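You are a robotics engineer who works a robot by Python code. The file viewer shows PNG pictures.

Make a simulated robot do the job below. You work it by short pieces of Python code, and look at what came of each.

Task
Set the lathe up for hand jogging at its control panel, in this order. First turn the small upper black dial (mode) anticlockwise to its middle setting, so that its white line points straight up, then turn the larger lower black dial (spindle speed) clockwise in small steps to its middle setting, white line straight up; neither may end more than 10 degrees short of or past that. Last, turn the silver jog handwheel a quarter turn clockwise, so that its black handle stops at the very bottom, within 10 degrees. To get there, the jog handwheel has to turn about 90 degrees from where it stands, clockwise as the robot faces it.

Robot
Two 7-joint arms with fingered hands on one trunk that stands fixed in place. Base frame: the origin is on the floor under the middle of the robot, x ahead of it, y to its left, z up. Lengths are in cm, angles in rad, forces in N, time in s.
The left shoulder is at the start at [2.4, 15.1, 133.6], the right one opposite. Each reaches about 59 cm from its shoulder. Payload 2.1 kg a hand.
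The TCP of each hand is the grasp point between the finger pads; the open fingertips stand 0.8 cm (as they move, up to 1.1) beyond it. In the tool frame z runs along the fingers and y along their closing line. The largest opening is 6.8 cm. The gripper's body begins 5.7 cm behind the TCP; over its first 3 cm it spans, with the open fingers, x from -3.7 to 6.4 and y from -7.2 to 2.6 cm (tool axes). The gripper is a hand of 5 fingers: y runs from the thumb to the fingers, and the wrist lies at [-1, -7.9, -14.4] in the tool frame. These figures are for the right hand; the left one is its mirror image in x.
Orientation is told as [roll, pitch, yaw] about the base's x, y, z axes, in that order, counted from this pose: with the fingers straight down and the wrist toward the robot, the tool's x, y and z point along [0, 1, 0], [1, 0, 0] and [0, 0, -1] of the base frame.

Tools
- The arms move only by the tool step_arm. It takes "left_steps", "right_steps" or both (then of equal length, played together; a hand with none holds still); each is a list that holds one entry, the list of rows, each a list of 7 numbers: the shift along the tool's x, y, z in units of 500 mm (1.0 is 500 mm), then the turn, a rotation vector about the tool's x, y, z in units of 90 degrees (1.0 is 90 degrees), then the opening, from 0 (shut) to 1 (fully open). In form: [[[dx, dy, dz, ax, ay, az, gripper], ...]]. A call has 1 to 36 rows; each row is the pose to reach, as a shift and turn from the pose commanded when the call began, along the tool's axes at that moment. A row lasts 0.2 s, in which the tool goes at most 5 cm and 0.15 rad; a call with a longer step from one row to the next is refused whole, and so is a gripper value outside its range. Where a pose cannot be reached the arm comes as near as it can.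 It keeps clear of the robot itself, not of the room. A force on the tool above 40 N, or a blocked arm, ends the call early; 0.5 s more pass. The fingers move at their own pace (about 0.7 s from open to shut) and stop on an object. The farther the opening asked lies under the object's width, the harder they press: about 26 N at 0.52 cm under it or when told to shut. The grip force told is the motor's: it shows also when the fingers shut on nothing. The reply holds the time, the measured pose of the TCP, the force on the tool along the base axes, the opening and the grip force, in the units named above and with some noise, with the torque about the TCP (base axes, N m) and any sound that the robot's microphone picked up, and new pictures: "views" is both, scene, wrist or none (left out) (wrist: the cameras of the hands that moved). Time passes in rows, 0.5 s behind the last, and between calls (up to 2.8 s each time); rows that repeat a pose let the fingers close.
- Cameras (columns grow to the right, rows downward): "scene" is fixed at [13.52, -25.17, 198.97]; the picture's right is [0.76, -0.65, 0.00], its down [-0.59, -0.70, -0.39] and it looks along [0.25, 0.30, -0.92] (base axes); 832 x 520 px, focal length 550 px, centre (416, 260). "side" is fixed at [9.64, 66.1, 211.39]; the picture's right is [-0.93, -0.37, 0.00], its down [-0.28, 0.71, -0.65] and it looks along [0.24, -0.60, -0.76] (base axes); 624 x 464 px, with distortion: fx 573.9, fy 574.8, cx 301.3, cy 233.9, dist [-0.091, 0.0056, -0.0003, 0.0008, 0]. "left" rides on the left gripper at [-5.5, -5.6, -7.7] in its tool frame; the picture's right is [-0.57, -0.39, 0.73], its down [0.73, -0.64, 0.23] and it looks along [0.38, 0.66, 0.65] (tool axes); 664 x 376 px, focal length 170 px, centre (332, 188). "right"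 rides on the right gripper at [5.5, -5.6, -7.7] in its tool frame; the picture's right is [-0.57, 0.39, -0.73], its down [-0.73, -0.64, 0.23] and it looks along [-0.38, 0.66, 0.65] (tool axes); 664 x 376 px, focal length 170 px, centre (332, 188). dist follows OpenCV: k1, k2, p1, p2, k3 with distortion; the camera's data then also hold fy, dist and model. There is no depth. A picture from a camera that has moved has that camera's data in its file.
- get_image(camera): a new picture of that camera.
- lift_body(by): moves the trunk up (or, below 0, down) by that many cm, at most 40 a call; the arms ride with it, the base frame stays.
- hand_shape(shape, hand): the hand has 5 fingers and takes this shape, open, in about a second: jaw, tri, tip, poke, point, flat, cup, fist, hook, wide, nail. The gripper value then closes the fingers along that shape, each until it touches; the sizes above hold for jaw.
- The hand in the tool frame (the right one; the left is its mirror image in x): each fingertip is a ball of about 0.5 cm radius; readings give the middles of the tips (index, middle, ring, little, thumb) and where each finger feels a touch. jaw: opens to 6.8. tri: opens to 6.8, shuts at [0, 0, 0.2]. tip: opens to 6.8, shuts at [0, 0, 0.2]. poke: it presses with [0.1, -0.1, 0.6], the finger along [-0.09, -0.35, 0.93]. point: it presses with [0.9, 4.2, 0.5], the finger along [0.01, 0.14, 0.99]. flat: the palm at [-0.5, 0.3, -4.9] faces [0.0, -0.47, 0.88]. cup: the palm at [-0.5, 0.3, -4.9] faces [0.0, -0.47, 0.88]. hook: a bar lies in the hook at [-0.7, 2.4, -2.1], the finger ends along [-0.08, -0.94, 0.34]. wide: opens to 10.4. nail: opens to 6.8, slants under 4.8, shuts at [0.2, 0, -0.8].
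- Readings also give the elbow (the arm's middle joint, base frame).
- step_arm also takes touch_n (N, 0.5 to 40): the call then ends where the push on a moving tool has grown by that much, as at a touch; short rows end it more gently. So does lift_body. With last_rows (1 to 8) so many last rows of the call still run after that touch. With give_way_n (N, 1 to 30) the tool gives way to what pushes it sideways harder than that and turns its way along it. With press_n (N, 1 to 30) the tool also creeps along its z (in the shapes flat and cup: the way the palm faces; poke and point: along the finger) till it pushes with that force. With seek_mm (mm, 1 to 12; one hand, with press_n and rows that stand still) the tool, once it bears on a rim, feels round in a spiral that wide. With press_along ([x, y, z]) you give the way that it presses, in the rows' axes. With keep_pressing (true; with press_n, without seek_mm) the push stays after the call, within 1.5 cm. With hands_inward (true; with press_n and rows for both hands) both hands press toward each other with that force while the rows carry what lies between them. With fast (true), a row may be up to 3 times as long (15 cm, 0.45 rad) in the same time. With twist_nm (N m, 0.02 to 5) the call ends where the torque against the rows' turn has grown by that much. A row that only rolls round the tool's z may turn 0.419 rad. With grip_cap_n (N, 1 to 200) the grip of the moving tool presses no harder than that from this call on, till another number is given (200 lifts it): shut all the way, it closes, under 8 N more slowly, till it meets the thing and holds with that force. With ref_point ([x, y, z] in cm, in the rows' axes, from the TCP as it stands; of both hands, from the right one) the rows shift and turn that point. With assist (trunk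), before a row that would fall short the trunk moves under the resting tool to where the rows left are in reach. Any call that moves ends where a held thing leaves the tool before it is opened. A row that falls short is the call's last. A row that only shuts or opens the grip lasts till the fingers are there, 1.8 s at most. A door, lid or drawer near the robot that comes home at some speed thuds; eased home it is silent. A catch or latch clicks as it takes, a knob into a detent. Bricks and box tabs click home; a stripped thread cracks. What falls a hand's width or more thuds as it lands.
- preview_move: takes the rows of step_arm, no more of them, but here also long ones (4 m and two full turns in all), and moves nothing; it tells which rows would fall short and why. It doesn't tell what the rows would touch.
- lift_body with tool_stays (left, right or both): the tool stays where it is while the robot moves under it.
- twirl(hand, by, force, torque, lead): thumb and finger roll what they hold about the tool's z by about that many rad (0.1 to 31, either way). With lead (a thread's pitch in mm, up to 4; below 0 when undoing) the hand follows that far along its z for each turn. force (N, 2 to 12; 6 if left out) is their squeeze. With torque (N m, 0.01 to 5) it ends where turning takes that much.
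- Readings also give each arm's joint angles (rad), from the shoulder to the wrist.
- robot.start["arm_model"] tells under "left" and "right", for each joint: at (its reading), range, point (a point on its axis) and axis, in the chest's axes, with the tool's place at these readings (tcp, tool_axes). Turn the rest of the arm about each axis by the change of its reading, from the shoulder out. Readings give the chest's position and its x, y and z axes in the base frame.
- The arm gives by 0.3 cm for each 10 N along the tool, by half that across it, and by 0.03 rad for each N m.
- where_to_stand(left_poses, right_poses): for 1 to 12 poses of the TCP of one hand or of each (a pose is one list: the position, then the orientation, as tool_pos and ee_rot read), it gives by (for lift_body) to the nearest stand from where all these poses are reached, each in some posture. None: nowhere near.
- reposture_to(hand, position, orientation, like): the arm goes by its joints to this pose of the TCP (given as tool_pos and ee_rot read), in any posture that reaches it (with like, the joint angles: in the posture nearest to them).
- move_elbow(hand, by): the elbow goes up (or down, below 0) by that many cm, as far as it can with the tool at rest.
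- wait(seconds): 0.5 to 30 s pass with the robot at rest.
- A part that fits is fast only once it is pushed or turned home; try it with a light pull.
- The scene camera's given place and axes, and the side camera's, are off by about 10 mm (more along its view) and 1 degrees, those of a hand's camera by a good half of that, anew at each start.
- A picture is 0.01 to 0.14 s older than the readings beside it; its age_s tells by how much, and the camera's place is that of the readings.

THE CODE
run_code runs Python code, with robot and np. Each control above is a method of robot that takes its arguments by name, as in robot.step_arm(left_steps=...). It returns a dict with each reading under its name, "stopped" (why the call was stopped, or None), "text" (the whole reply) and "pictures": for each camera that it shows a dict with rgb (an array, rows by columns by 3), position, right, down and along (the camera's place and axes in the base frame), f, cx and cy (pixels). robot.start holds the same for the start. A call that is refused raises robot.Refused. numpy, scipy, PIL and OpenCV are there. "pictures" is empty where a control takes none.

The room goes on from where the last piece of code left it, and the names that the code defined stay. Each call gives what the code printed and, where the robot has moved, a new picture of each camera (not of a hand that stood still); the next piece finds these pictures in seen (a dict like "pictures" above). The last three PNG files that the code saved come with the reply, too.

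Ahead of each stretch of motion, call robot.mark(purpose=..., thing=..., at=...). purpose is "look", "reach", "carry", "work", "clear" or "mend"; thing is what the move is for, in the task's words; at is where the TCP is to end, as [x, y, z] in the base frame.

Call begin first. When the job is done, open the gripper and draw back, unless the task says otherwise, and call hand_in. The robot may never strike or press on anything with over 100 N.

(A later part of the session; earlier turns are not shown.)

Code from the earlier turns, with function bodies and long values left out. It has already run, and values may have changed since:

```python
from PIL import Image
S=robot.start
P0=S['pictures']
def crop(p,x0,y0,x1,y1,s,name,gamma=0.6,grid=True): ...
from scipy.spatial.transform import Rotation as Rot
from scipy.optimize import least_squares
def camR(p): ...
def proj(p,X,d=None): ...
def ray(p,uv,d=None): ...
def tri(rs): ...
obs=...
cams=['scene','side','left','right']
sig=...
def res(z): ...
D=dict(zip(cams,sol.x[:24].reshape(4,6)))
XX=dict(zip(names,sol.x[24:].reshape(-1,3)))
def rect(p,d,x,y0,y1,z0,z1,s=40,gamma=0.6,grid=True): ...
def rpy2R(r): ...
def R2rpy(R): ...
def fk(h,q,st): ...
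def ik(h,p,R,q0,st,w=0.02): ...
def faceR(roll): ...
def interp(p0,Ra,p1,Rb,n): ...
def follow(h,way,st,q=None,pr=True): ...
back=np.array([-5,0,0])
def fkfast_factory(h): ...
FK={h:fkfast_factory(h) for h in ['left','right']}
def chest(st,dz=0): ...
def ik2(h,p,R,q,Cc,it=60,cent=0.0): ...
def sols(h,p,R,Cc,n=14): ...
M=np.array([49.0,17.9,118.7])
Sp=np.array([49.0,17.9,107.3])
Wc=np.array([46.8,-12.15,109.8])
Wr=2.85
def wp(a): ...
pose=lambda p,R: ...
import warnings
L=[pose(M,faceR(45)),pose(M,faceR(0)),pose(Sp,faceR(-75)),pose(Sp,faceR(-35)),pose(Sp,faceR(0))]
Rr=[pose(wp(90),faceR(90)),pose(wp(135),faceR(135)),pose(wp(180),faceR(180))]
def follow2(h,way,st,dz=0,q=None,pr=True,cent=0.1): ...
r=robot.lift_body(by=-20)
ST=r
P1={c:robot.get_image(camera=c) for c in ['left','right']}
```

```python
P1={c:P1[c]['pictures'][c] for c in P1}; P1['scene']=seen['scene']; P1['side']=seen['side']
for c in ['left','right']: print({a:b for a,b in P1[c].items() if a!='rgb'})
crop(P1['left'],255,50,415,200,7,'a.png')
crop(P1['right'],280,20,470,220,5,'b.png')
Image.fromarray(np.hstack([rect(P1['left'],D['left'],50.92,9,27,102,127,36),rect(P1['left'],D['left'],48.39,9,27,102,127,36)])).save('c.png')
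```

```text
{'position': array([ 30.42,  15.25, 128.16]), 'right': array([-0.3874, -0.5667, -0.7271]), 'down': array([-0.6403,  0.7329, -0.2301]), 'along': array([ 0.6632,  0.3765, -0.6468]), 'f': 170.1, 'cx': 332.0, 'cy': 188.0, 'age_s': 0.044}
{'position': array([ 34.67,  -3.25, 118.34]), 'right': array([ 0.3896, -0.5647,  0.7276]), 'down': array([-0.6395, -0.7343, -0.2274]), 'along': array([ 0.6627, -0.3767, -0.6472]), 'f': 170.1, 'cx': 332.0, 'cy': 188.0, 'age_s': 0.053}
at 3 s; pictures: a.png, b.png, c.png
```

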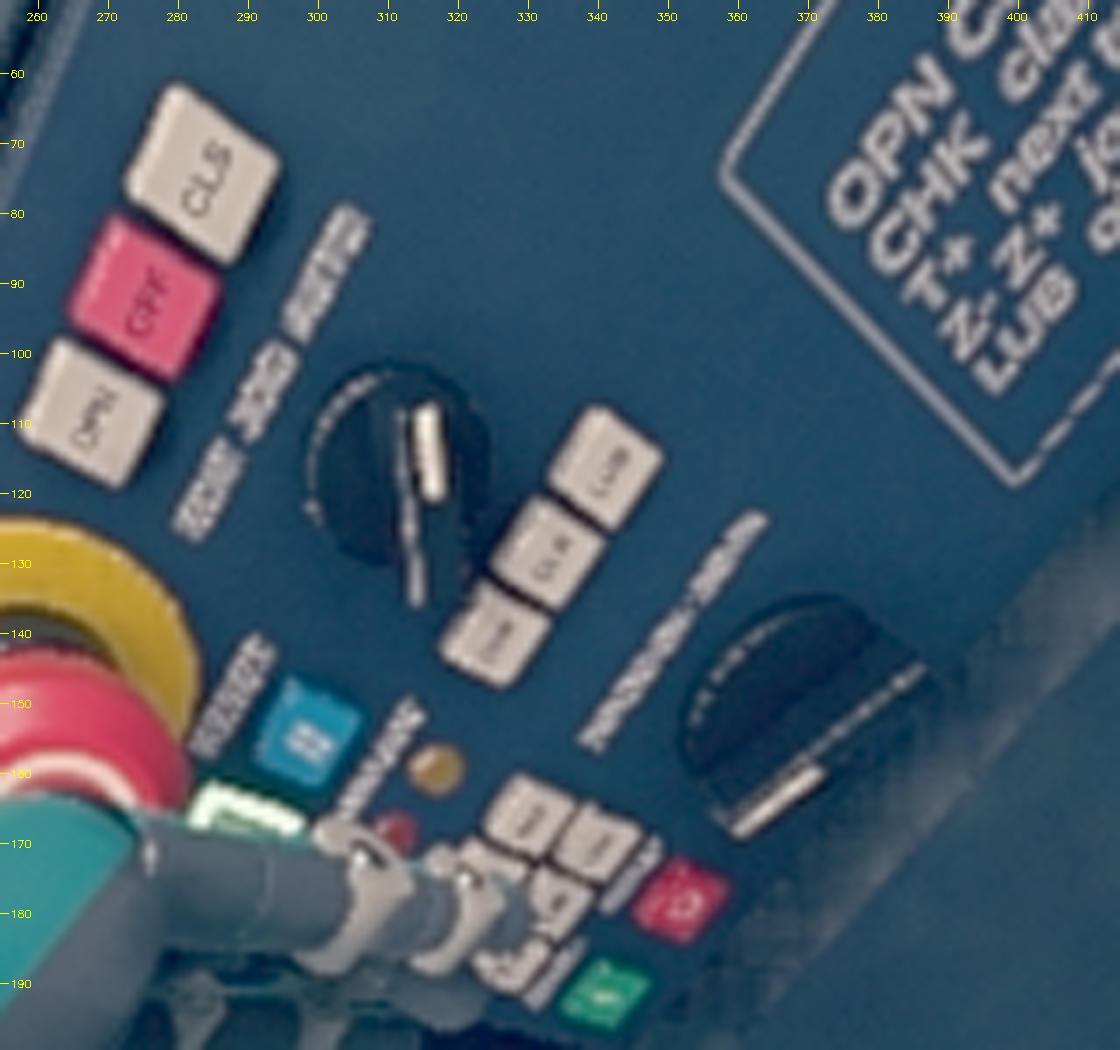

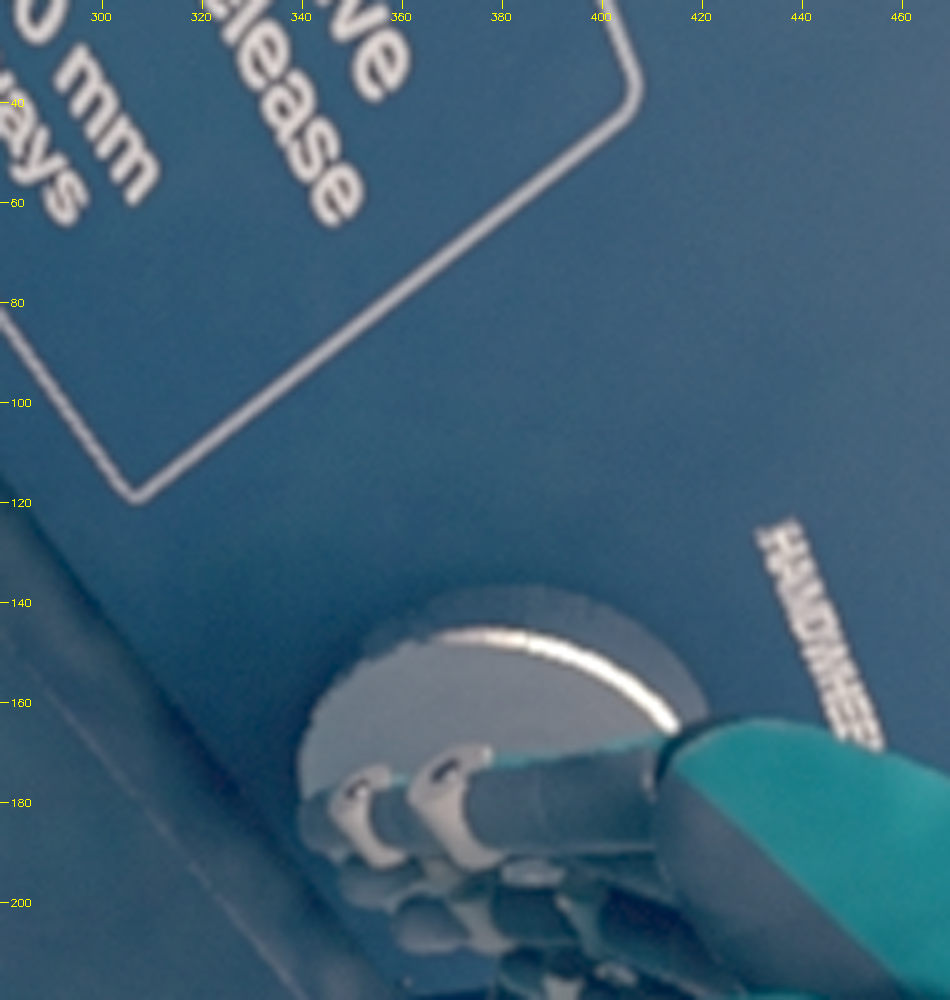

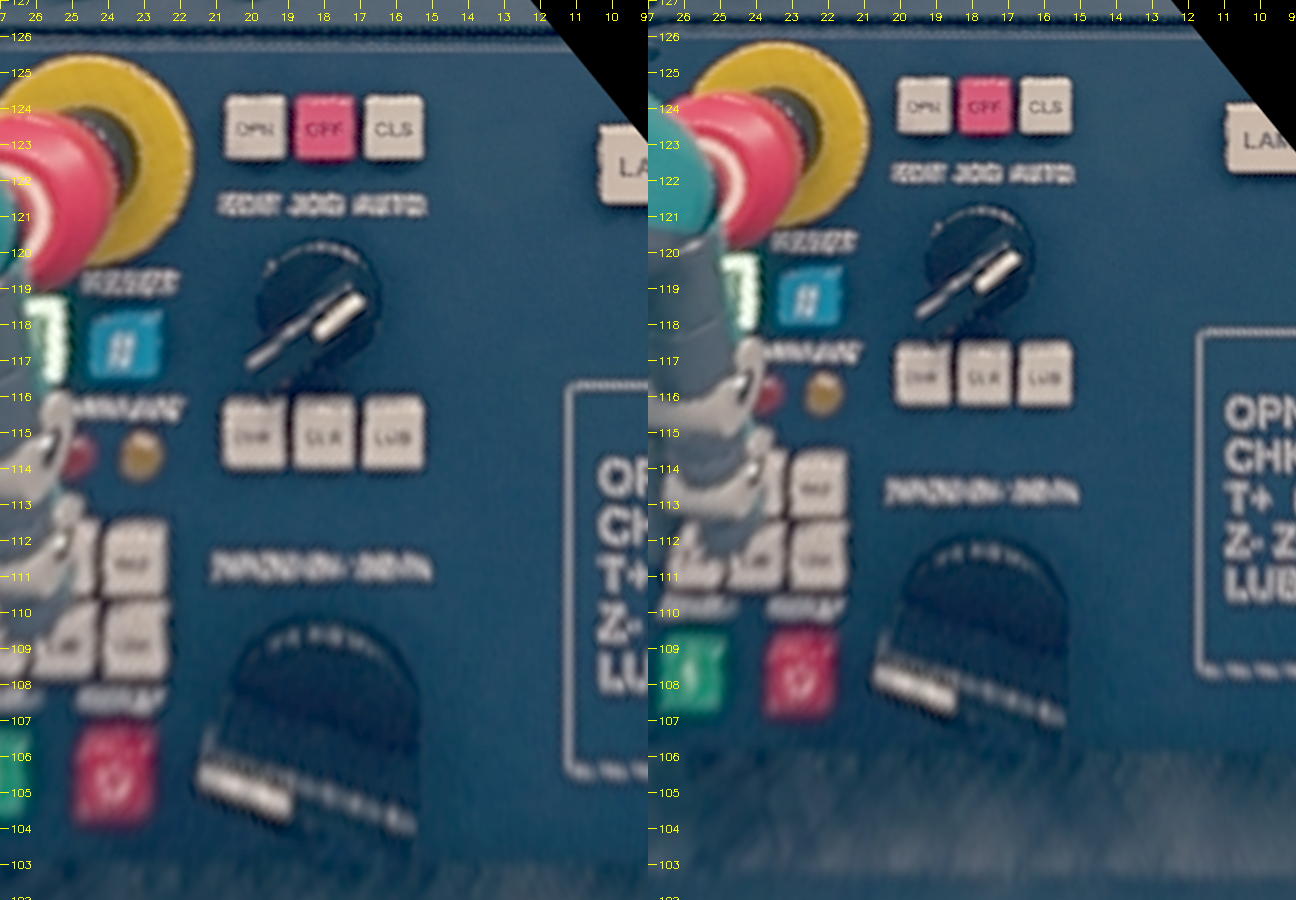

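```python
V={c:(P0[c],c) for c in cams}; V['left1']=(P1['left'],'left'); V['right1']=(P1['right'],'right')
obs['tTL']['left1']=(357.8,74.6); obs['tBL']['left1']=(399.7,118.7)
obs['tBR']['right1']=(306.7,119.6)
obs['modeline']['left1']=(316,114.2); obs['sp0']['left1']=(359.5,168.5); obs['sp1']['left1']=(372,160)
obs['green']['left1']=(341.3,191.8); obs['red']['left1']=(352.5,178.5); obs['hl0']['right1']=(434.3,124.3)
obs['amber']={'scene':(401.6,135.6),'left':(385.7,189),'left1':(317,159.5)}
def bundle(verbose=True):
    global D,XX,DV
    names=list(obs); vs=[v for v in V if V[v][1] in ('left','right')]
    X0=np.array([tri([ray(V[v][0],uv,D[V[v][1]]) for v,uv in obs[k].items()]) for k in names])
    nv=len(vs)
    def un(z):
        Dd=dict(zip(cams,z[:24].reshape(4,6))); E=dict(zip(vs,z[24:24+6*nv].reshape(nv,6)))
        return Dd,E,dict(zip(names,z[24+6*nv:].reshape(-1,3)))
    def res(z):
        Dd,E,X=un(z); r=[]
        for v in V:
            ks=[k for k in names if v in obs[k]]
            if ks: r+=list(((proj(V[v][0],[X[k] for k in ks],Dd[V[v][1]]+E.get(v,0))-np.array([obs[k][v] for k in ks]))/0.5).ravel())
        for c in cams: r+=list(Dd[c]/np.array(sig[c]))
        for v in vs: r+=list(E[v]/np.array([.07,.07,.07,.002,.002,.002]))
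        for a,b in [('pTL','pTR'),('pBL','pBR'),('tTL','tTR'),('tBL','tBR'),('hl0','hl1')]: r.append((X[a]-X[b])[2]/0.05)
        for a,b in [('pTL','pBL'),('pTR','pBR'),('tTL','tBL'),('tTR','tBR')]: r+=list((X[a]-X[b])[:2]/0.05)
        return np.array(r)
    s=least_squares(res,np.r_[np.concatenate([D[c] for c in cams]),np.zeros(6*nv),X0.ravel()],loss='soft_l1',x_scale='jac')
    D,E,XX=un(s.x); DV={v:D[V[v][1]]+E.get(v,0) for v in V}
    if verbose:
        for c in cams: print(c,D[c].round(3))
        for k in names: print(k,XX[k].round(2),{v:(proj(V[v][0],XX[k],DV[v])[0]-uv).round(1).tolist() for v,uv in obs[k].items()})
bundle()
def onx(p,uv,x,d):
    t,v=ray(p,uv,d); return t+v*(x-t[0])/v[0]
def ang(a,b): d=b-a; return np.degrees(np.arctan2(-d[1],d[2]))
xb=XX['modeline'][0]
a=onx(P1['left'],(316.6,121),xb,DV['left1']); b=onx(P1['left'],(315.5,107.3),xb,DV['left1']); print(a,b,ang(a,b))
a=onx(P1['left'],(314.2,136),xb,DV['left1']); b=onx(P1['left'],(311.7,108.5),xb,DV['left1']); print(a,b,ang(a,b))
print('speed',ang(XX['sp1'],XX['sp0']))
```

```text
scene [-0.263 -0.084  0.155  0.002  0.004 -0.006]
side [-0.016 -0.008  0.396 -0.001 -0.006 -0.002]
left [-0.078  0.063 -0.51  -0.    -0.001  0.002]
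right [ 0.016 -0.016  0.736 -0.003 -0.009  0.003]
pTL [ 50.72   2.35 139.4 ] {'scene': [-0.5, 0.0], 'side': [-0.0, -0.2]}
pBL [ 50.71   2.36 127.84] {'scene': [-0.1, -0.1], 'side': [0.0, -0.0], 'right': [0.1, 0.1], 'left': [-0.1, 0.0]}
pTR [ 50.61 -16.6  139.41] {'scene': [0.3, 0.1], 'side': [0.0, 0.3], 'right': [0.0, -0.0]}
pBR [ 50.61 -16.61 127.84] {'scene': [-0.3, -0.0], 'side': [-0.1, -0.1]}
tTL [ 50.77  11.14 116.31] {'scene': [0.1, -0.1], 'side': [-0.0, 0.3], 'left': [0.1, -0.3], 'right': [-0.1, -0.2], 'left1': [0.1, -0.0]}
tBL [ 50.76  11.17 105.77] {'scene': [0.1, 0.4], 'side': [-0.1, -0.0], 'left': [0.0, -0.0], 'right': [0.0, 0.0], 'left1': [-0.1, -0.2]}
hl0 [ 50.61  -9.57 116.04] {'scene': [-0.1, 0.3], 'side': [-0.4, 0.5], 'left': [0.0, -0.3], 'right': [0.1, 0.2], 'right1': [-0.1, -0.2]}
hl1 [ 50.57 -14.63 116.03] {'scene': [-0.0, 0.0], 'side': [0.5, -0.6], 'right': [-0.1, -0.5]}
modeline [ 48.23  17.22 119.57] {'scene': [0.2, -0.2], 'side': [0.1, -0.0], 'left': [0.1, 0.1], 'left1': [-0.0, 0.0]}
sp0 [ 48.24  20.57 108.37] {'scene': [-0.5, -0.4], 'side': [0.0, -0.0], 'left': [0.1, -0.4], 'right': [0.1, -0.1], 'left1': [0.6, 0.2]}
sp1 [ 48.18  18.46 107.61] {'scene': [0.1, 0.4], 'side': [0.0, -0.1], 'left': [-0.4, 0.1], 'right': [-0.1, 0.2], 'left1': [-0.3, -0.1]}
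estop [ 46.41  24.54 122.71] {'scene': [0.2, 0.0], 'side': [0.2, 0.0], 'left': [-0.2, 0.2]}
green [ 50.45  26.96 105.95] {'scene': [0.1, 0.1], 'side': [-0.1, -0.0], 'left': [0.1, 0.1], 'left1': [-0.1, 0.0]}
red [ 50.48  23.55 105.83] {'scene': [0.0, -0.0], 'side': [-0.0, 0.1], 'left': [0.2, 0.0], 'left1': [-0.1, -0.1]}
htip [ 45.38 -14.93 110.08] {'scene': [0.3, -0.4], 'left': [0.0, 0.1], 'right': [-0.1, 0.4]}
tTR [ 50.71  -3.53 116.32] {'right': [-0.0, 0.1], 'left': [0.1, 0.1]}
tBR [ 50.7   -3.53 105.77] {'right': [-0.1, -0.3], 'left': [-0.2, 0.3], 'right1': [0.2, 0.2]}
amber [ 50.69  22.92 114.48] {'scene': [-0.1, -0.1], 'left': [-0.0, 0.1], 'left1': [0.1, -0.1]}
[ 48.23025067  17.79687797 119.09091148] [ 48.23025067  16.64779411 120.01904181] 51.071728140577804
[ 48.23025067  19.41995821 118.35471329] [ 48.23025067  16.96264167 120.31869086] 51.366868567093334
speed -70.13802121471215
at 3 s; pictures: none, as the robot has not moved
```

```python
def meas(h,st=None):
    st=st or ST; return np.array(st[h+'_tool_pos'],float),rpy2R(st[h+'_ee_rot'])
CMD={h:meas(h) for h in ['left','right']}
def rows_for(h,poses,grips):
    p0,Ra=CMD[h]; out=[]
    if np.isscalar(grips): grips=[grips]*len(poses)
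    for (p,R),g in zip(poses,grips):
        out.append([*map(float,Ra.T@(np.array(p)-p0)/50),*map(float,Rot.from_matrix(Ra.T@R).as_rotvec()/(np.pi/2)),float(g)])
    return out
def ease(n,a=0.25):
    t=(np.arange(n)+0.5)/n; v=np.minimum(1,np.minimum(t,1-t)/a*0.8+0.2); return np.cumsum(v)/v.sum()
def path(p0,Ra,p1,Rb,n,bulge=(0,0,0)):
    rv=Rot.from_matrix(Ra.T@Rb).as_rotvec(); p0=np.array(p0,float); p1=np.array(p1,float)
    return [(p0+(p1-p0)*s+np.array(bulge)*4*s*(1-s),Ra@Rot.from_rotvec(rv*s).as_matrix()) for s in ease(n)]
def rollof(R): return np.degrees(np.arctan2(R[2,1],R[1,1]))
def show(h,r):
    p,R=meas(h,r)
    print('t',r['time_s'],'stopped',r['stopped'],'pos',p,'roll %.1f'%rollof(R),'z',R[:,2].round(3),'F',r[h+'_force'],'T',r[h+'_ft_torque'],'open',r[h+'_opening'],'grip',r[h+'_gripper_force'])
    print('  q',r[h+'_joint angles'],'tips',r[h+'_fingertips'])
    print('  ',[l for l in r['text'].split('\n') if not any(l.startswith(x) for x in ['time_s','left_tool','left_ee','left_force','left_ft','left_open','left_grip','left_shape','left_fingertips','left_joint','left_elbow','right_tool','right_ee','right_force','right_ft','right_open','right_grip','right_shape','right_fingertips','right_joint','right_elbow','chest axes','trunk'])])
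def go(h,poses,grips,**kw):
    global ST
    r=robot.step_arm(**{h+'_steps':[rows_for(h,poses,grips)]},**kw); ST=r
    CMD[h]=(np.array(poses[-1][0],float),poses[-1][1]) if r['stopped'] is None else meas(h,r)
    show(h,r); return r
def pv(h,poses): print(robot.preview_move(**{h+'_steps':[rows_for(h,poses,0.5)]})['text'])
M=np.array([48.9,17.92,118.8]); Sp=np.array([48.9,17.92,107.4]); back=np.array([-4.5,0,0])
pa=path(*CMD['left'],M+back,faceR(51),16)
pv('left',pa)
base=pa[1::2]+[(M,faceR(51)),(M,faceR(25)),(M,faceR(0)),(M+back,faceR(0))]
print('option -72'); pv('left',base+interp(M+back,faceR(0),Sp+back,faceR(-72),6)+[(Sp,faceR(a)) for a in (-72,-60,-45,-30,-15,0,8)])
print('option 108'); pv('left',base+interp(M+back,faceR(0),Sp+back,faceR(108),6)+[(Sp,faceR(a)) for a in (108,120,135,150,165,180,188)])
```

```text
every row is in reach
left fingertips at the last pose, as now bent (base frame): [[44.5, 19.9, 122.1], [44.6, 20.8, 121.5], [44.3, 21.6, 120.8], [43.1, 22.3, 120.0], [44.5, 15.3, 115.8]]
option -72
every row is in reach
left fingertips at the last pose, as now bent (base frame): [[49.1, 21.5, 108.4], [49.2, 21.7, 107.3], [48.9, 21.9, 106.3], [47.7, 21.8, 105.2], [49.0, 13.9, 106.9]]
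option 108
every row is in reach
left fingertips at the last pose, as now bent (base frame): [[49.1, 14.1, 106.6], [49.2, 13.8, 107.6], [48.9, 13.7, 108.7], [47.7, 13.7, 109.7], [49.0, 21.7, 108.0]]
at 3 s; pictures: scene, side
```

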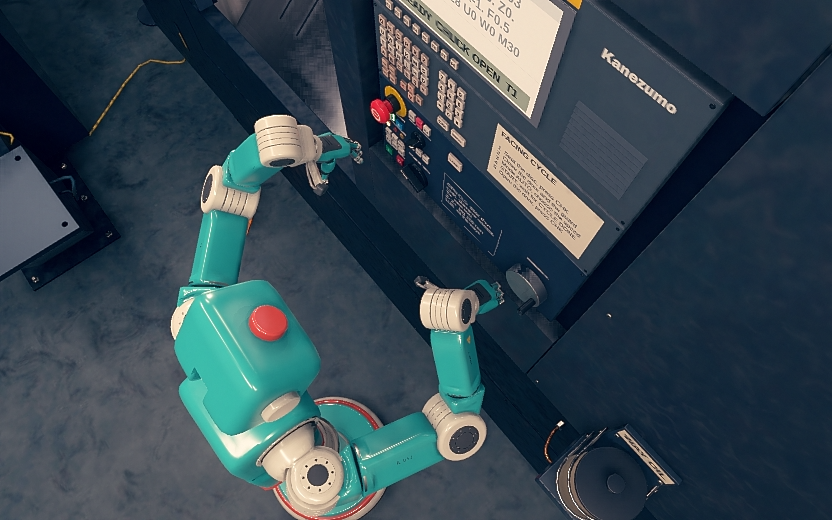

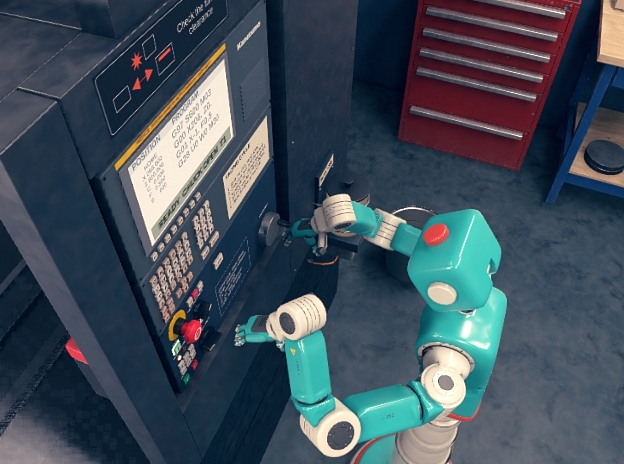

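```python
robot.mark(purpose='reach',thing='mode dial',at=list(map(float,M+back)))
r=robot.hand_shape(shape='tri',hand='left'); ST=r; show('left',r)
r=go('left',pa,np.linspace(1,0.45,len(pa)),views='both')
P2=r['pictures']
crop(P2['left'],200,60,480,320,4,'a.png')
```

```text
t 3.9 stopped None pos [ 36.1   20.72 120.35] roll -76.0 z [-0.004 -0.    -1.   ] F [0.0, -0.5, 0.1] T [0.0, -0.02, 0.0] open 6.43 grip 0.1
  q [1.827, 0.827, -0.761, 1.621, 1.251, -2.021, 0.593] tips [[-0.51, 3.8, 0.21], [0.59, 3.97, 0.26], [1.66, -0.52, -3.37], [2.45, -0.61, -3.53], [0.05, -3.94, 0.12]]
   ['chest position: [2.24, 0.07, 113.87]']
t 8.0 stopped None pos [ 44.37  17.88 118.84] roll 50.9 z [ 1.    -0.     0.002] F [-0.7, -0.2, 0.3] T [-0.03, 0.02, 0.01] open 2.94 grip 0.0
  q [1.108, 0.82, -0.97, 2.07, -0.7, -1.396, 2.086] tips [[-0.66, 1.99, 0.24], [0.55, 1.9, 0.29], [1.6, -0.51, -3.56], [2.33, -0.63, -4.11], [-0.05, -1.99, 0.22]]
   ["left joints allow a turn about the tool's z of: [5.934, -2.618]", 'chest position: [2.12, 0.09, 113.59]']
at 8 s; pictures: scene, left, side, a.png
```

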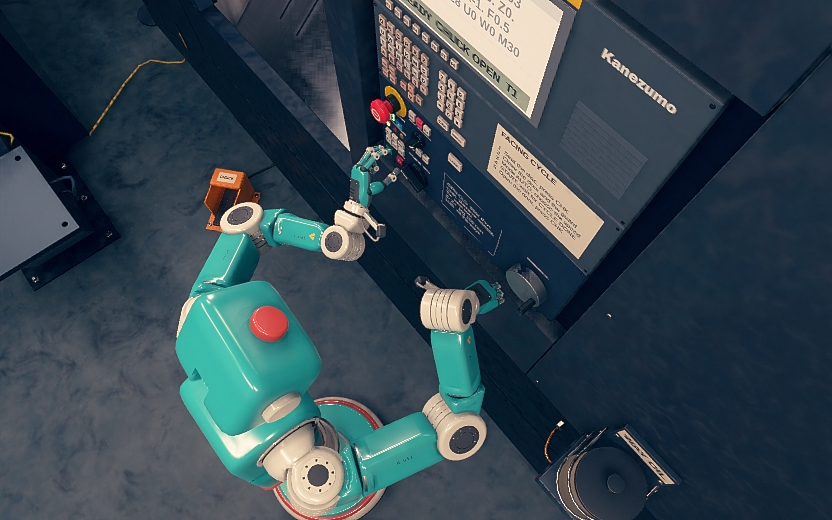

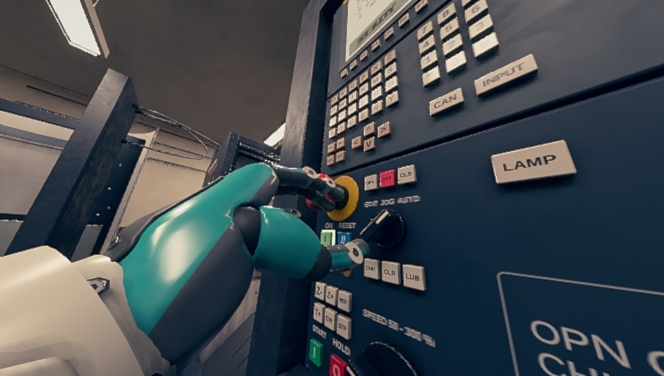

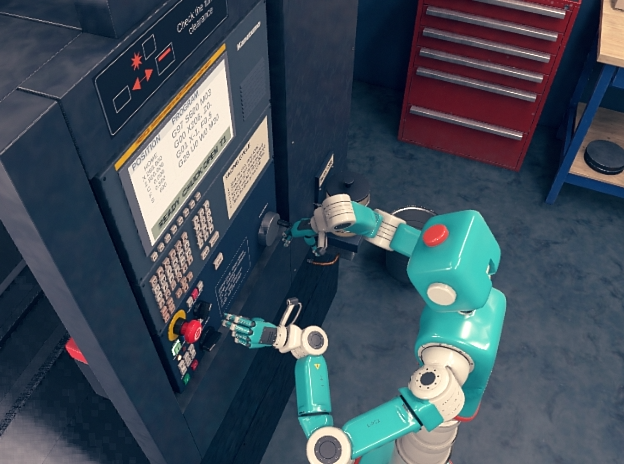

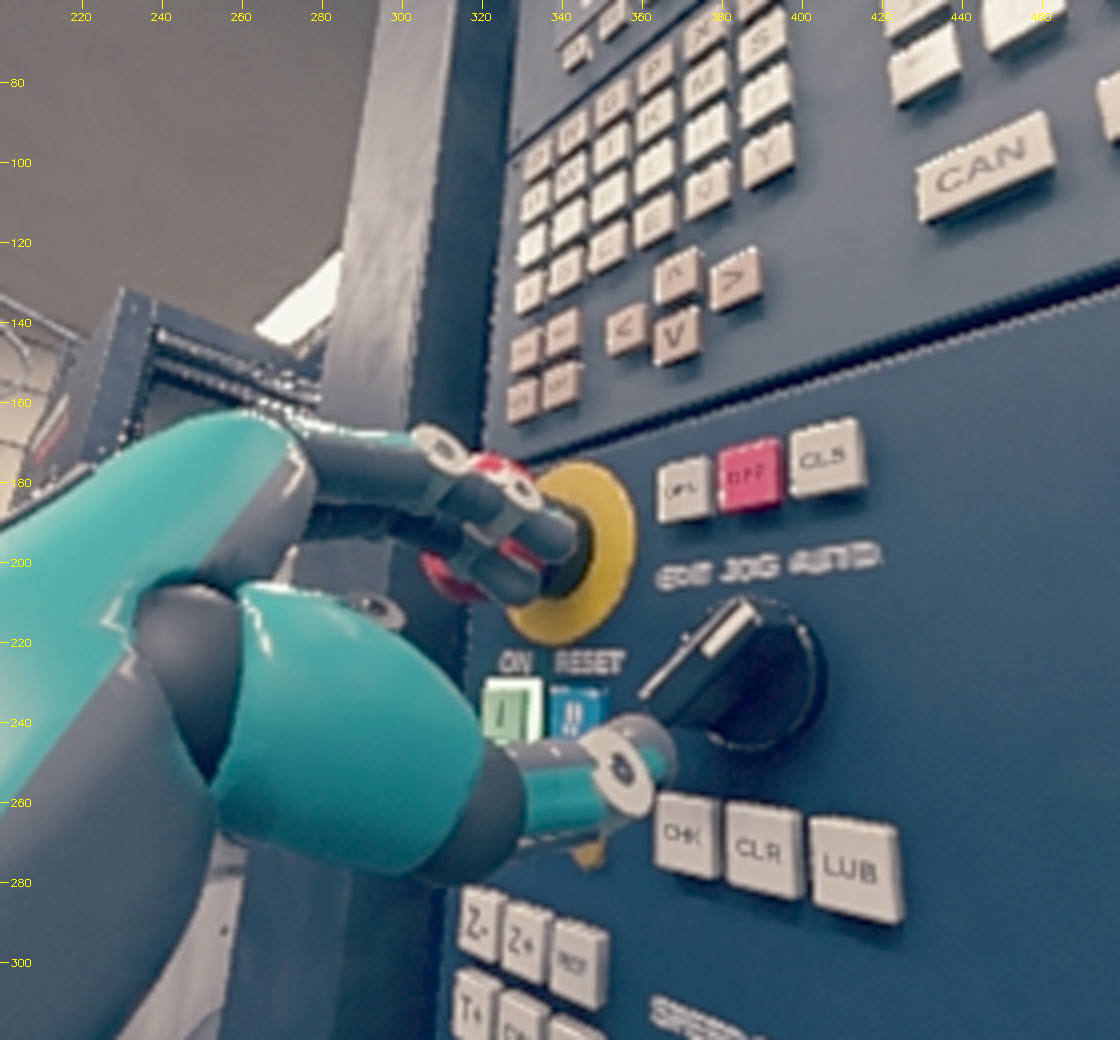

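```python
crop(P2['left'],345,155,435,295,8,'a.png')
crop(P2['left'],290,260,530,376,5,'b.png')
for k in ['tTL','modeline','green','red','sp0','sp1']: print(k,proj(P2['left'],XX[k],D['left']).round(1))
p,R=meas('left')
tips=np.array(ST['left_fingertips']); print(proj(P2['left'],p+tips@R.T,D['left']).round(1)); print(proj(P2['left'],p+tips@R.T).round(1))
Image.fromarray(np.hstack([rect(P2['left'],D['left'],50.78,9,27,106,127,36),rect(P2['left'],D['left'],48.23,9,27,106,127,36)])).save('c.png')
```

```text
tTL [[494.1 272.4]]
modeline [[378.6 216.4]]
green [[312.7 351.3]]
red [[335.2 371.9]]
sp0 [[343.  367.3]]
sp1 [[365.5 401. ]]
[[334.7 194.8]
 [326.6 207. ]
 [280.  240.8]
 [264.9 250.8]
 [355.2 246.3]]
[[333.6 196.1]
 [325.2 208.7]
 [275.2 245.1]
 [259.2 255.7]
 [354.9 250.7]]
at 8 s; pictures: a.png, b.png, c.png
```

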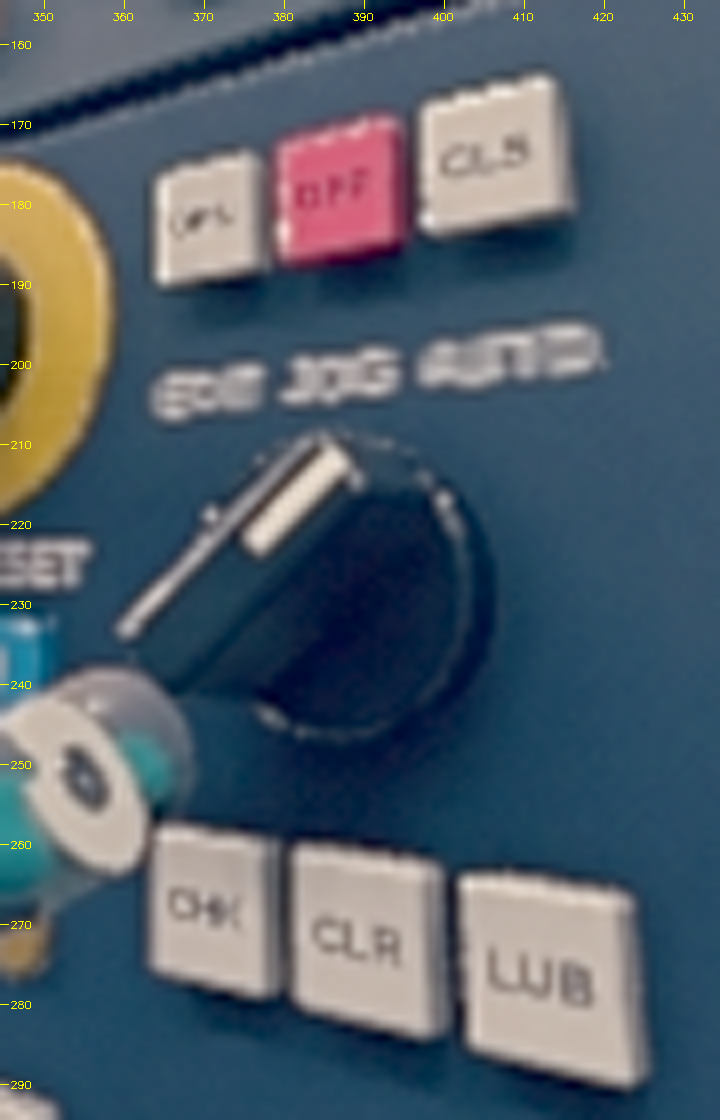

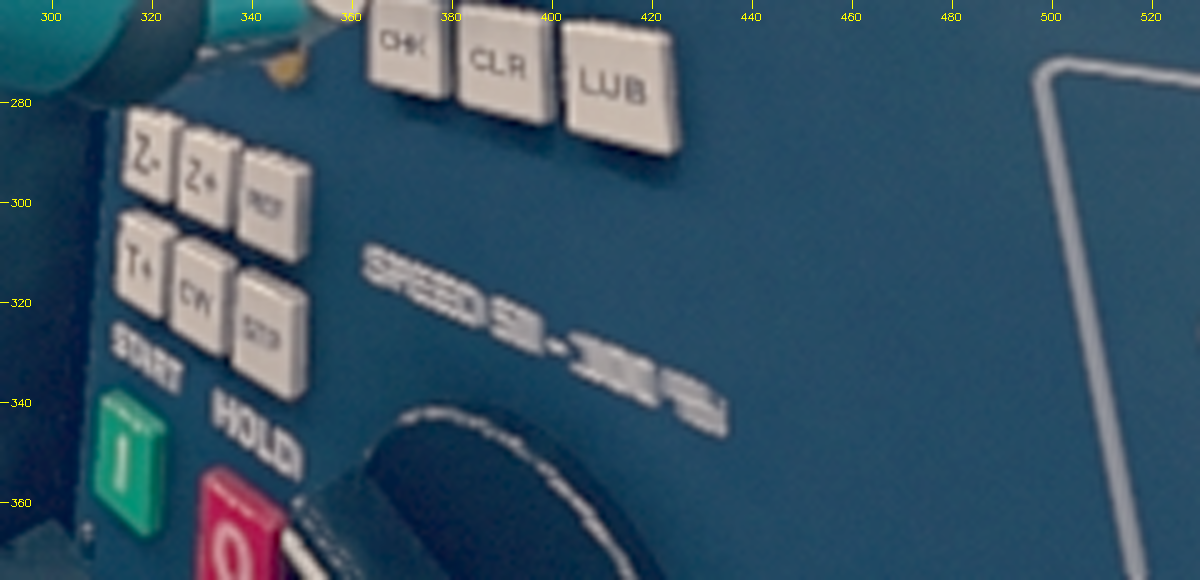

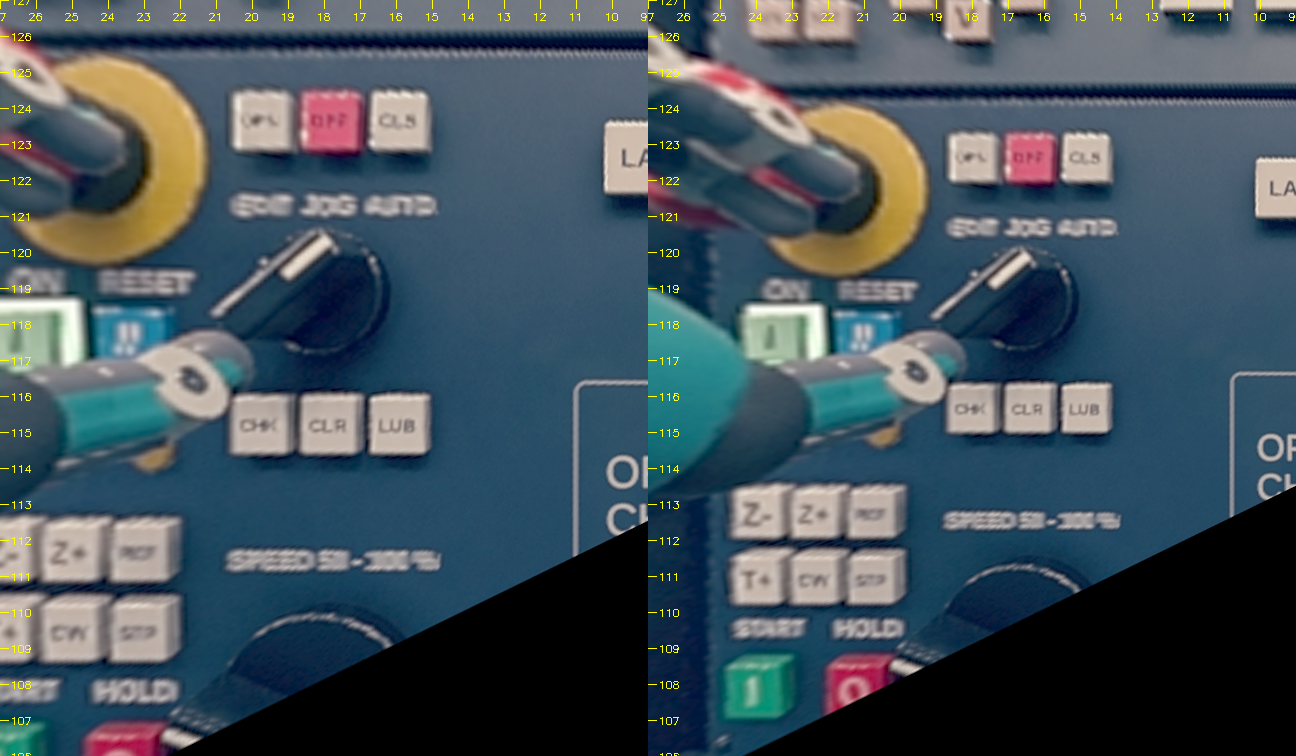

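```python
V['left2']=(P2['left'],'left')
obs['tTL']['left2']=(498,272.7); obs['modeline']['left2']=(381.8,216.8); obs['green']['left2']=(314.5,352); obs['red']['left2']=(336.5,371); obs['sp0']['left2']=(346.5,366.5)
obs['kCLS']={'left2':(405.2,174.2),'left1':(284.3,75),'left':(386.5,149.3)}
obs['kOFF']={'left2':(386,178.3),'left1':(275.8,92.7),'left':(379.3,158)}
obs['kOPN']={'left2':(369.8,181.7),'left1':(268.3,109),'left':(372.3,166.3)}
obs['kLUB']={'left2':(412.2,276.8),'left1':(341.8,117),'left':(408,164.6)}
obs['kCLR']={'left2':(389.2,272),'left1':(333.3,129.3)}
obs['kCHK']={'left2':(370.2,268.2),'left1':(325.8,141)}
obs['m0']={'left2':(376,223),'left1':(316.6,121)}
obs['m1']={'left2':(387.3,210.7),'left1':(315.5,107.3)}
bundle()
print(ang(XX['m0'],XX['m1']))
print(proj(P2['left'],p+tips@R.T,D['left']).round(1))
im=rect(P2['left'],DV['left2'],XX['modeline'][0],15,21,116,122,100); im2=rect(P2['left'],DV['left2'],XX['tTL'][0]-0.5,15,21,116,122,100)
Image.fromarray(np.hstack([im,im2])).save('a.png')
im=rect(P1['left'],DV['left1'],XX['modeline'][0],15,21,116,122,100); im2=rect(P1['left'],DV['left1'],XX['tTL'][0]-0.5,15,21,116,122,100)
Image.fromarray(np.hstack([im,im2])).save('b.png')
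```

```text
scene [-0.114 -0.098 -0.016  0.003  0.003 -0.006]
side [-0.12  -0.007  0.304  0.    -0.006 -0.002]
left [-0.18   0.047 -0.486  0.001 -0.     0.001]
right [ 0.136 -0.067  0.819 -0.003 -0.009  0.003]
pTL [ 50.89   2.3  139.45] {'scene': [-0.5, -0.0], 'side': [-0.1, -0.2]}
pBL [ 50.88   2.32 127.87] {'scene': [-0.0, -0.1], 'side': [-0.0, 0.0], 'right': [0.0, 0.1], 'left': [-0.1, -0.1]}
pTR [ 50.78 -16.69 139.46] {'scene': [0.3, 0.1], 'side': [0.0, 0.3], 'right': [0.0, -0.0]}
pBR [ 50.78 -16.7  127.87] {'scene': [-0.3, -0.0], 'side': [-0.1, -0.0]}
tTL [ 50.93  11.09 116.35] {'scene': [0.1, -0.1], 'side': [-0.0, 0.2], 'left': [0.2, -0.5], 'right': [-0.1, -0.1], 'left1': [0.3, 0.0], 'left2': [-0.2, -0.1]}
tBL [ 50.91  11.12 105.81] {'scene': [0.1, 0.4], 'side': [-0.1, -0.1], 'left': [0.0, -0.1], 'right': [0.0, 0.0], 'left1': [-0.1, -0.1]}
hl0 [ 50.76  -9.64 116.08] {'scene': [-0.1, 0.3], 'side': [-0.3, 0.5], 'left': [-0.0, -0.3], 'right': [0.1, 0.2], 'right1': [-0.2, -0.2]}
hl1 [ 50.73 -14.7  116.07] {'scene': [-0.0, 0.0], 'side': [0.6, -0.5], 'right': [-0.0, -0.5]}
modeline [ 48.41  17.19 119.6 ] {'scene': [0.3, -0.2], 'side': [-0.0, -0.0], 'left': [0.1, -0.1], 'left1': [0.2, -0.1], 'left2': [-0.3, -0.0]}
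sp0 [ 48.4   20.52 108.45] {'scene': [-0.4, -0.5], 'side': [-0.0, -0.3], 'left': [0.0, -0.6], 'right': [0.2, -0.3], 'left1': [0.5, -0.1], 'left2': [-0.3, 0.1]}
sp1 [ 48.34  18.43 107.63] {'scene': [0.1, 0.4], 'side': [-0.0, -0.1], 'left': [-0.4, 0.0], 'right': [-0.2, 0.2], 'left1': [-0.3, -0.1]}
estop [ 46.54  24.54 122.76] {'scene': [0.1, 0.0], 'side': [0.2, 0.1], 'left': [-0.2, 0.0]}
green [ 50.6   26.95 105.94] {'scene': [0.1, 0.3], 'side': [-0.1, 0.1], 'left': [0.1, 0.1], 'left1': [0.0, 0.1], 'left2': [0.1, -0.1]}
red [ 50.57  23.54 105.95] {'scene': [-0.3, -0.1], 'side': [0.2, 0.1], 'left': [0.1, 0.2], 'left1': [-0.3, 0.1], 'left2': [0.3, 0.0]}
htip [ 45.52 -15.   110.14] {'scene': [0.3, -0.4], 'left': [0.0, 0.1], 'right': [-0.1, 0.5]}
tTR [ 50.86  -3.58 116.36] {'right': [-0.0, 0.2], 'left': [0.1, 0.1]}
tBR [ 50.85  -3.59 105.81] {'right': [-0.1, -0.3], 'left': [-0.2, 0.3], 'right1': [0.2, 0.2]}
amber [ 50.83  22.91 114.53] {'scene': [-0.1, -0.2], 'left': [-0.0, 0.1], 'left1': [0.2, -0.1]}
kCLS [ 50.59  15.96 123.63] {'left2': [0.2, -0.1], 'left1': [-0.1, 0.1], 'left': [0.1, 0.3]}
kOFF [ 50.57  17.86 123.65] {'left2': [0.2, -0.1], 'left1': [-0.1, 0.1], 'left': [0.1, 0.2]}
kOPN [ 50.54  19.73 123.65] {'left2': [0.2, 0.1], 'left1': [-0.2, 0.1], 'left': [0.3, 0.1]}
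kLUB [ 50.48  15.95 115.27] {'left2': [0.0, -0.0], 'left1': [0.1, -0.1], 'left': [-0.2, 0.3]}
kCLR [ 50.56  17.89 115.27] {'left2': [0.0, -0.0], 'left1': [0.0, 0.0]}
kCHK [ 50.52  19.76 115.27] {'left2': [-0.0, 0.0], 'left1': [-0.0, -0.1]}
m0 [ 48.49  17.78 119.12] {'left2': [-0.2, 0.1], 'left1': [-0.1, -0.3]}
m1 [ 48.41  16.66 120.06] {'left2': [0.1, -0.1], 'left1': [0.0, 0.1]}
50.0797925296556
[[336.  195.3]
 [327.8 207.6]
 [281.5 241.6]
 [266.4 251.5]
 [356.9 247.2]]
at 8 s; pictures: a.png, b.png
```

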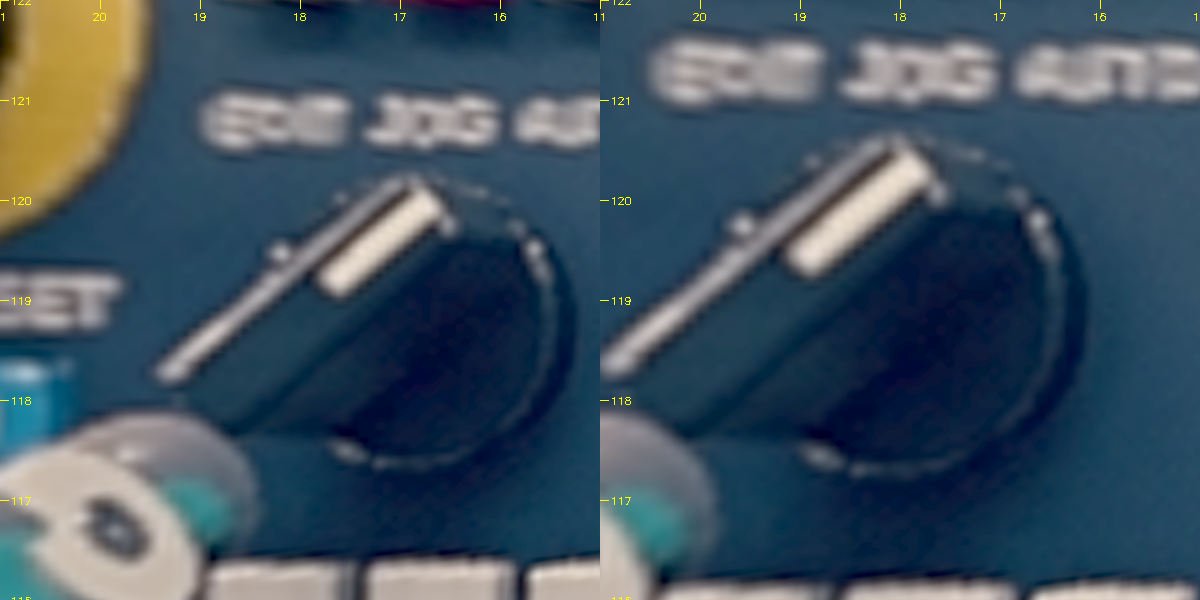

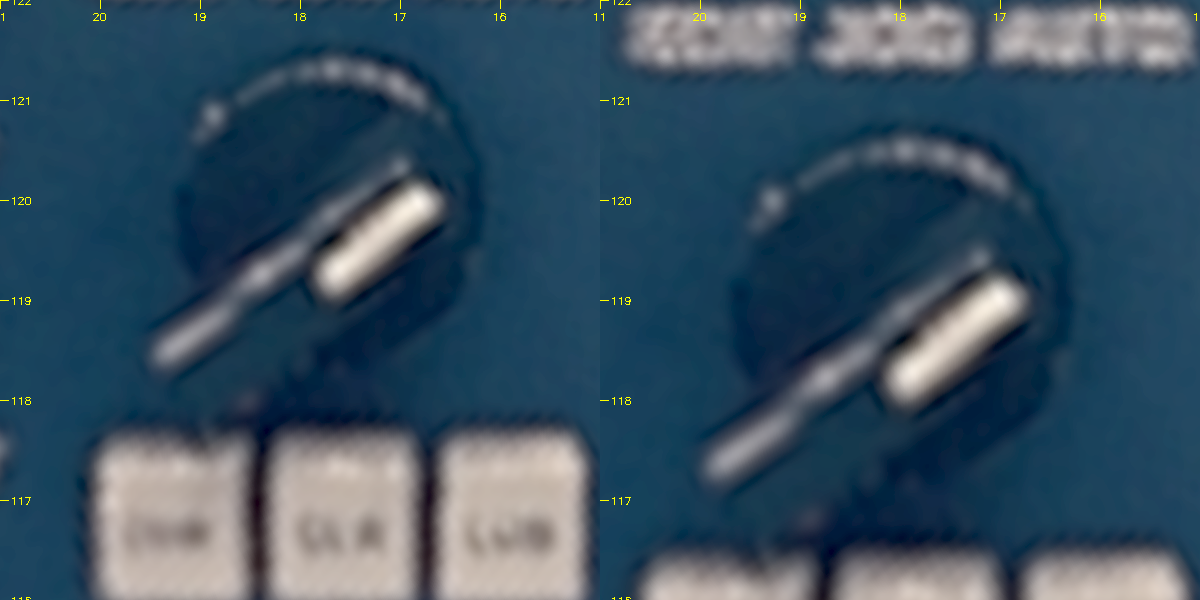

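```python
M=np.array([49.05,17.9,119.0])
robot.mark(purpose='reach',thing='mode dial',at=list(map(float,M)))
p0,Ra=CMD['left']; off=p0-meas('left')[0]; print(off)
ps=[(p0+(M-p0)*np.array([s,min(1,2*s),min(1,2*s)]),faceR(50)) for s in (0.25,0.5,0.72,0.9,1.0)]
r=go('left',ps,np.linspace(0.45,0.38,5),touch_n=6)
if r['stopped'] is None:
    r=go('left',[(M,faceR(50))],0.0,grip_cap_n=16,views='both')
    crop(r['pictures']['left'],260,130,460,330,5,'a.png')
```

```text
[ 0.03  0.04 -0.04]
t 10.3 stopped None pos [ 49.08  17.8  119.11] roll 50.4 z [1.    0.001 0.001] F [-0.4, -0.5, -0.1] T [-0.03, 0.01, -0.01] open 2.54 grip 0.0
  q [1.19, 0.696, -0.995, 1.773, -0.721, -1.257, 2.173] tips [[-0.56, 1.81, 0.33], [0.58, 1.7, 0.18], [1.59, -0.46, -3.66], [2.33, -0.63, -4.11], [0.04, -1.74, 0.24]]
   ["left joints allow a turn about the tool's z of: [2.618, -3.316]", 'chest position: [2.23, 0.08, 113.69]']
t 12.2 stopped None pos [ 49.09  17.77 119.13] roll 50.3 z [1.    0.002 0.002] F [0.2, 0.1, 0.1] T [-0.01, -0.01, 0.01] open 0.5 grip 15.9
  q [1.19, 0.696, -0.995, 1.773, -0.721, -1.257, 2.173] tips [[-0.6, 0.84, 0.19], [0.82, 0.76, 0.16], [1.58, -0.52, -3.91], [2.34, -0.54, -4.27], [-0.09, -0.59, 0.25]]
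   ['left_mean force: [-0.15, 0.16, 0.42]', 'left_touch: [[-0.56, 0.58, 0.22], [0.76, 0.61, 0.22], -, -, [-0.01, -0.41, 0.25]]', 'right_mean force: [0.05, 0.04, -0.04]', "left joints allow a turn about the tool's z of: [2.618, -3.316]", 'chest position: [2.25, 0.07, 113.69]']
at 12 s; pictures: scene, left, side, a.png
```

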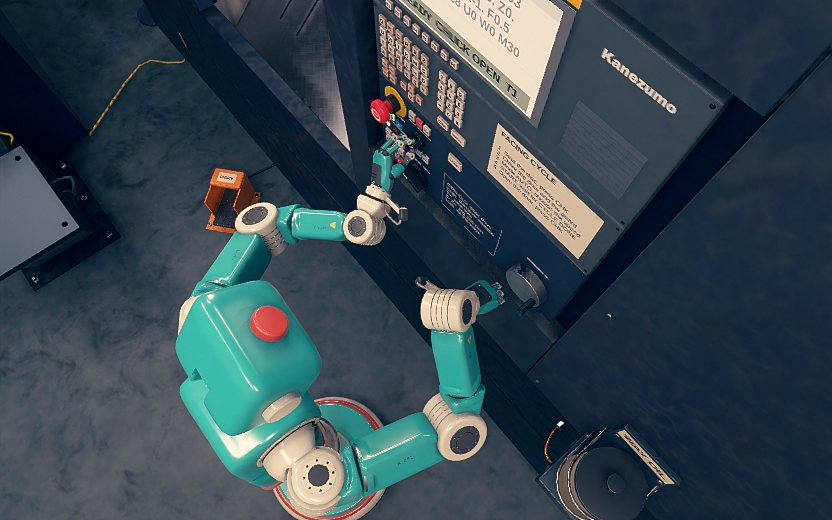

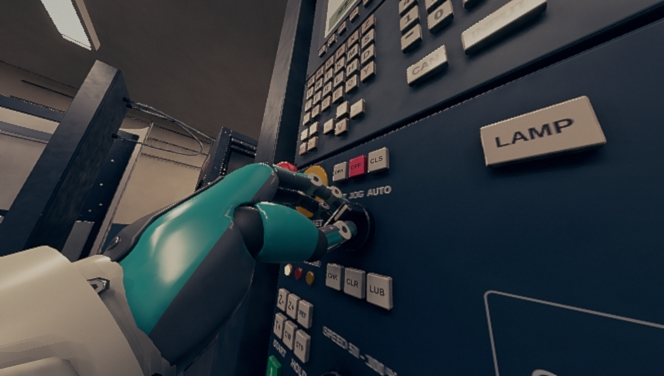

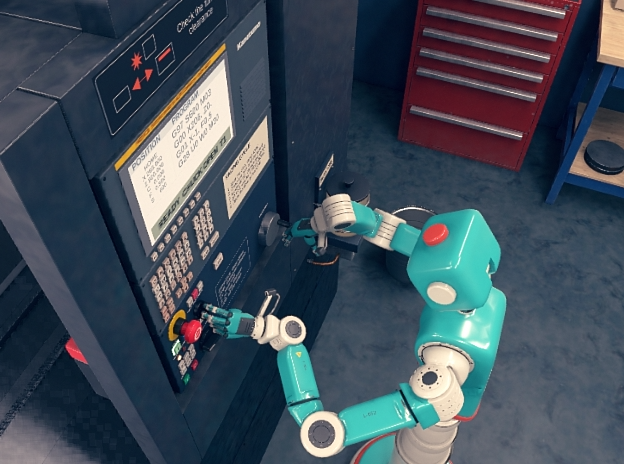

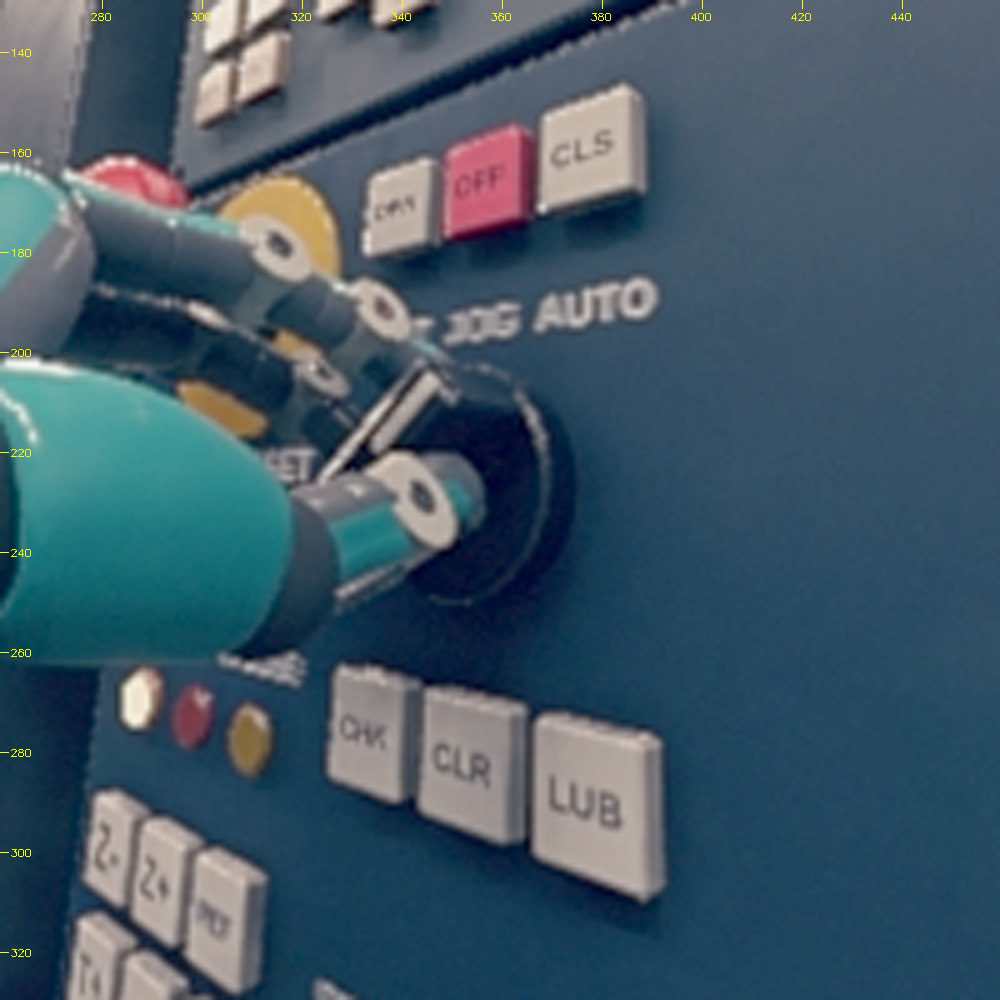

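```python
robot.mark(purpose='work',thing='mode dial',at=list(map(float,M)))
ps=[(M,faceR(50-50*s)) for s in ease(11)]
r=go('left',ps,0.0,twist_nm=0.6,views='both')
P3=r['pictures']
crop(P3['left'],260,130,460,330,5,'a.png')
Image.fromarray(np.hstack([rect(P3['left'],D['left'],48.42,14,22,114,124,70),rect(P3['scene'],D['scene'],48.42,14,22,114,124,70)])).save('b.png')
```

```text
t 14.9 stopped None pos [ 49.04  18.02 119.13] roll 0.1 z [1.    0.002 0.005] F [0.5, 4.2, 4.4] T [0.06, 0.0, 0.04] open 0.54 grip 16.0
  q [1.183, 0.384, -0.672, 1.721, -0.475, -1.604, 2.433] tips [[-0.34, 0.97, 0.29], [0.73, 0.85, 0.25], [1.74, -0.41, -4.3], [2.42, -0.49, -4.72], [-0.17, -0.43, 0.19]]
   ['left_touch: [[-0.53, 0.82, 0.33], [0.64, 0.62, 0.27], -, -, [-0.2, -0.29, 0.2]]', "left joints allow a turn about the tool's z of: [3.491, -2.443]", 'chest position: [2.19, 0.21, 113.55]', 'heard: click']
at 15 s; pictures: scene, left, side, a.png, b.png
```

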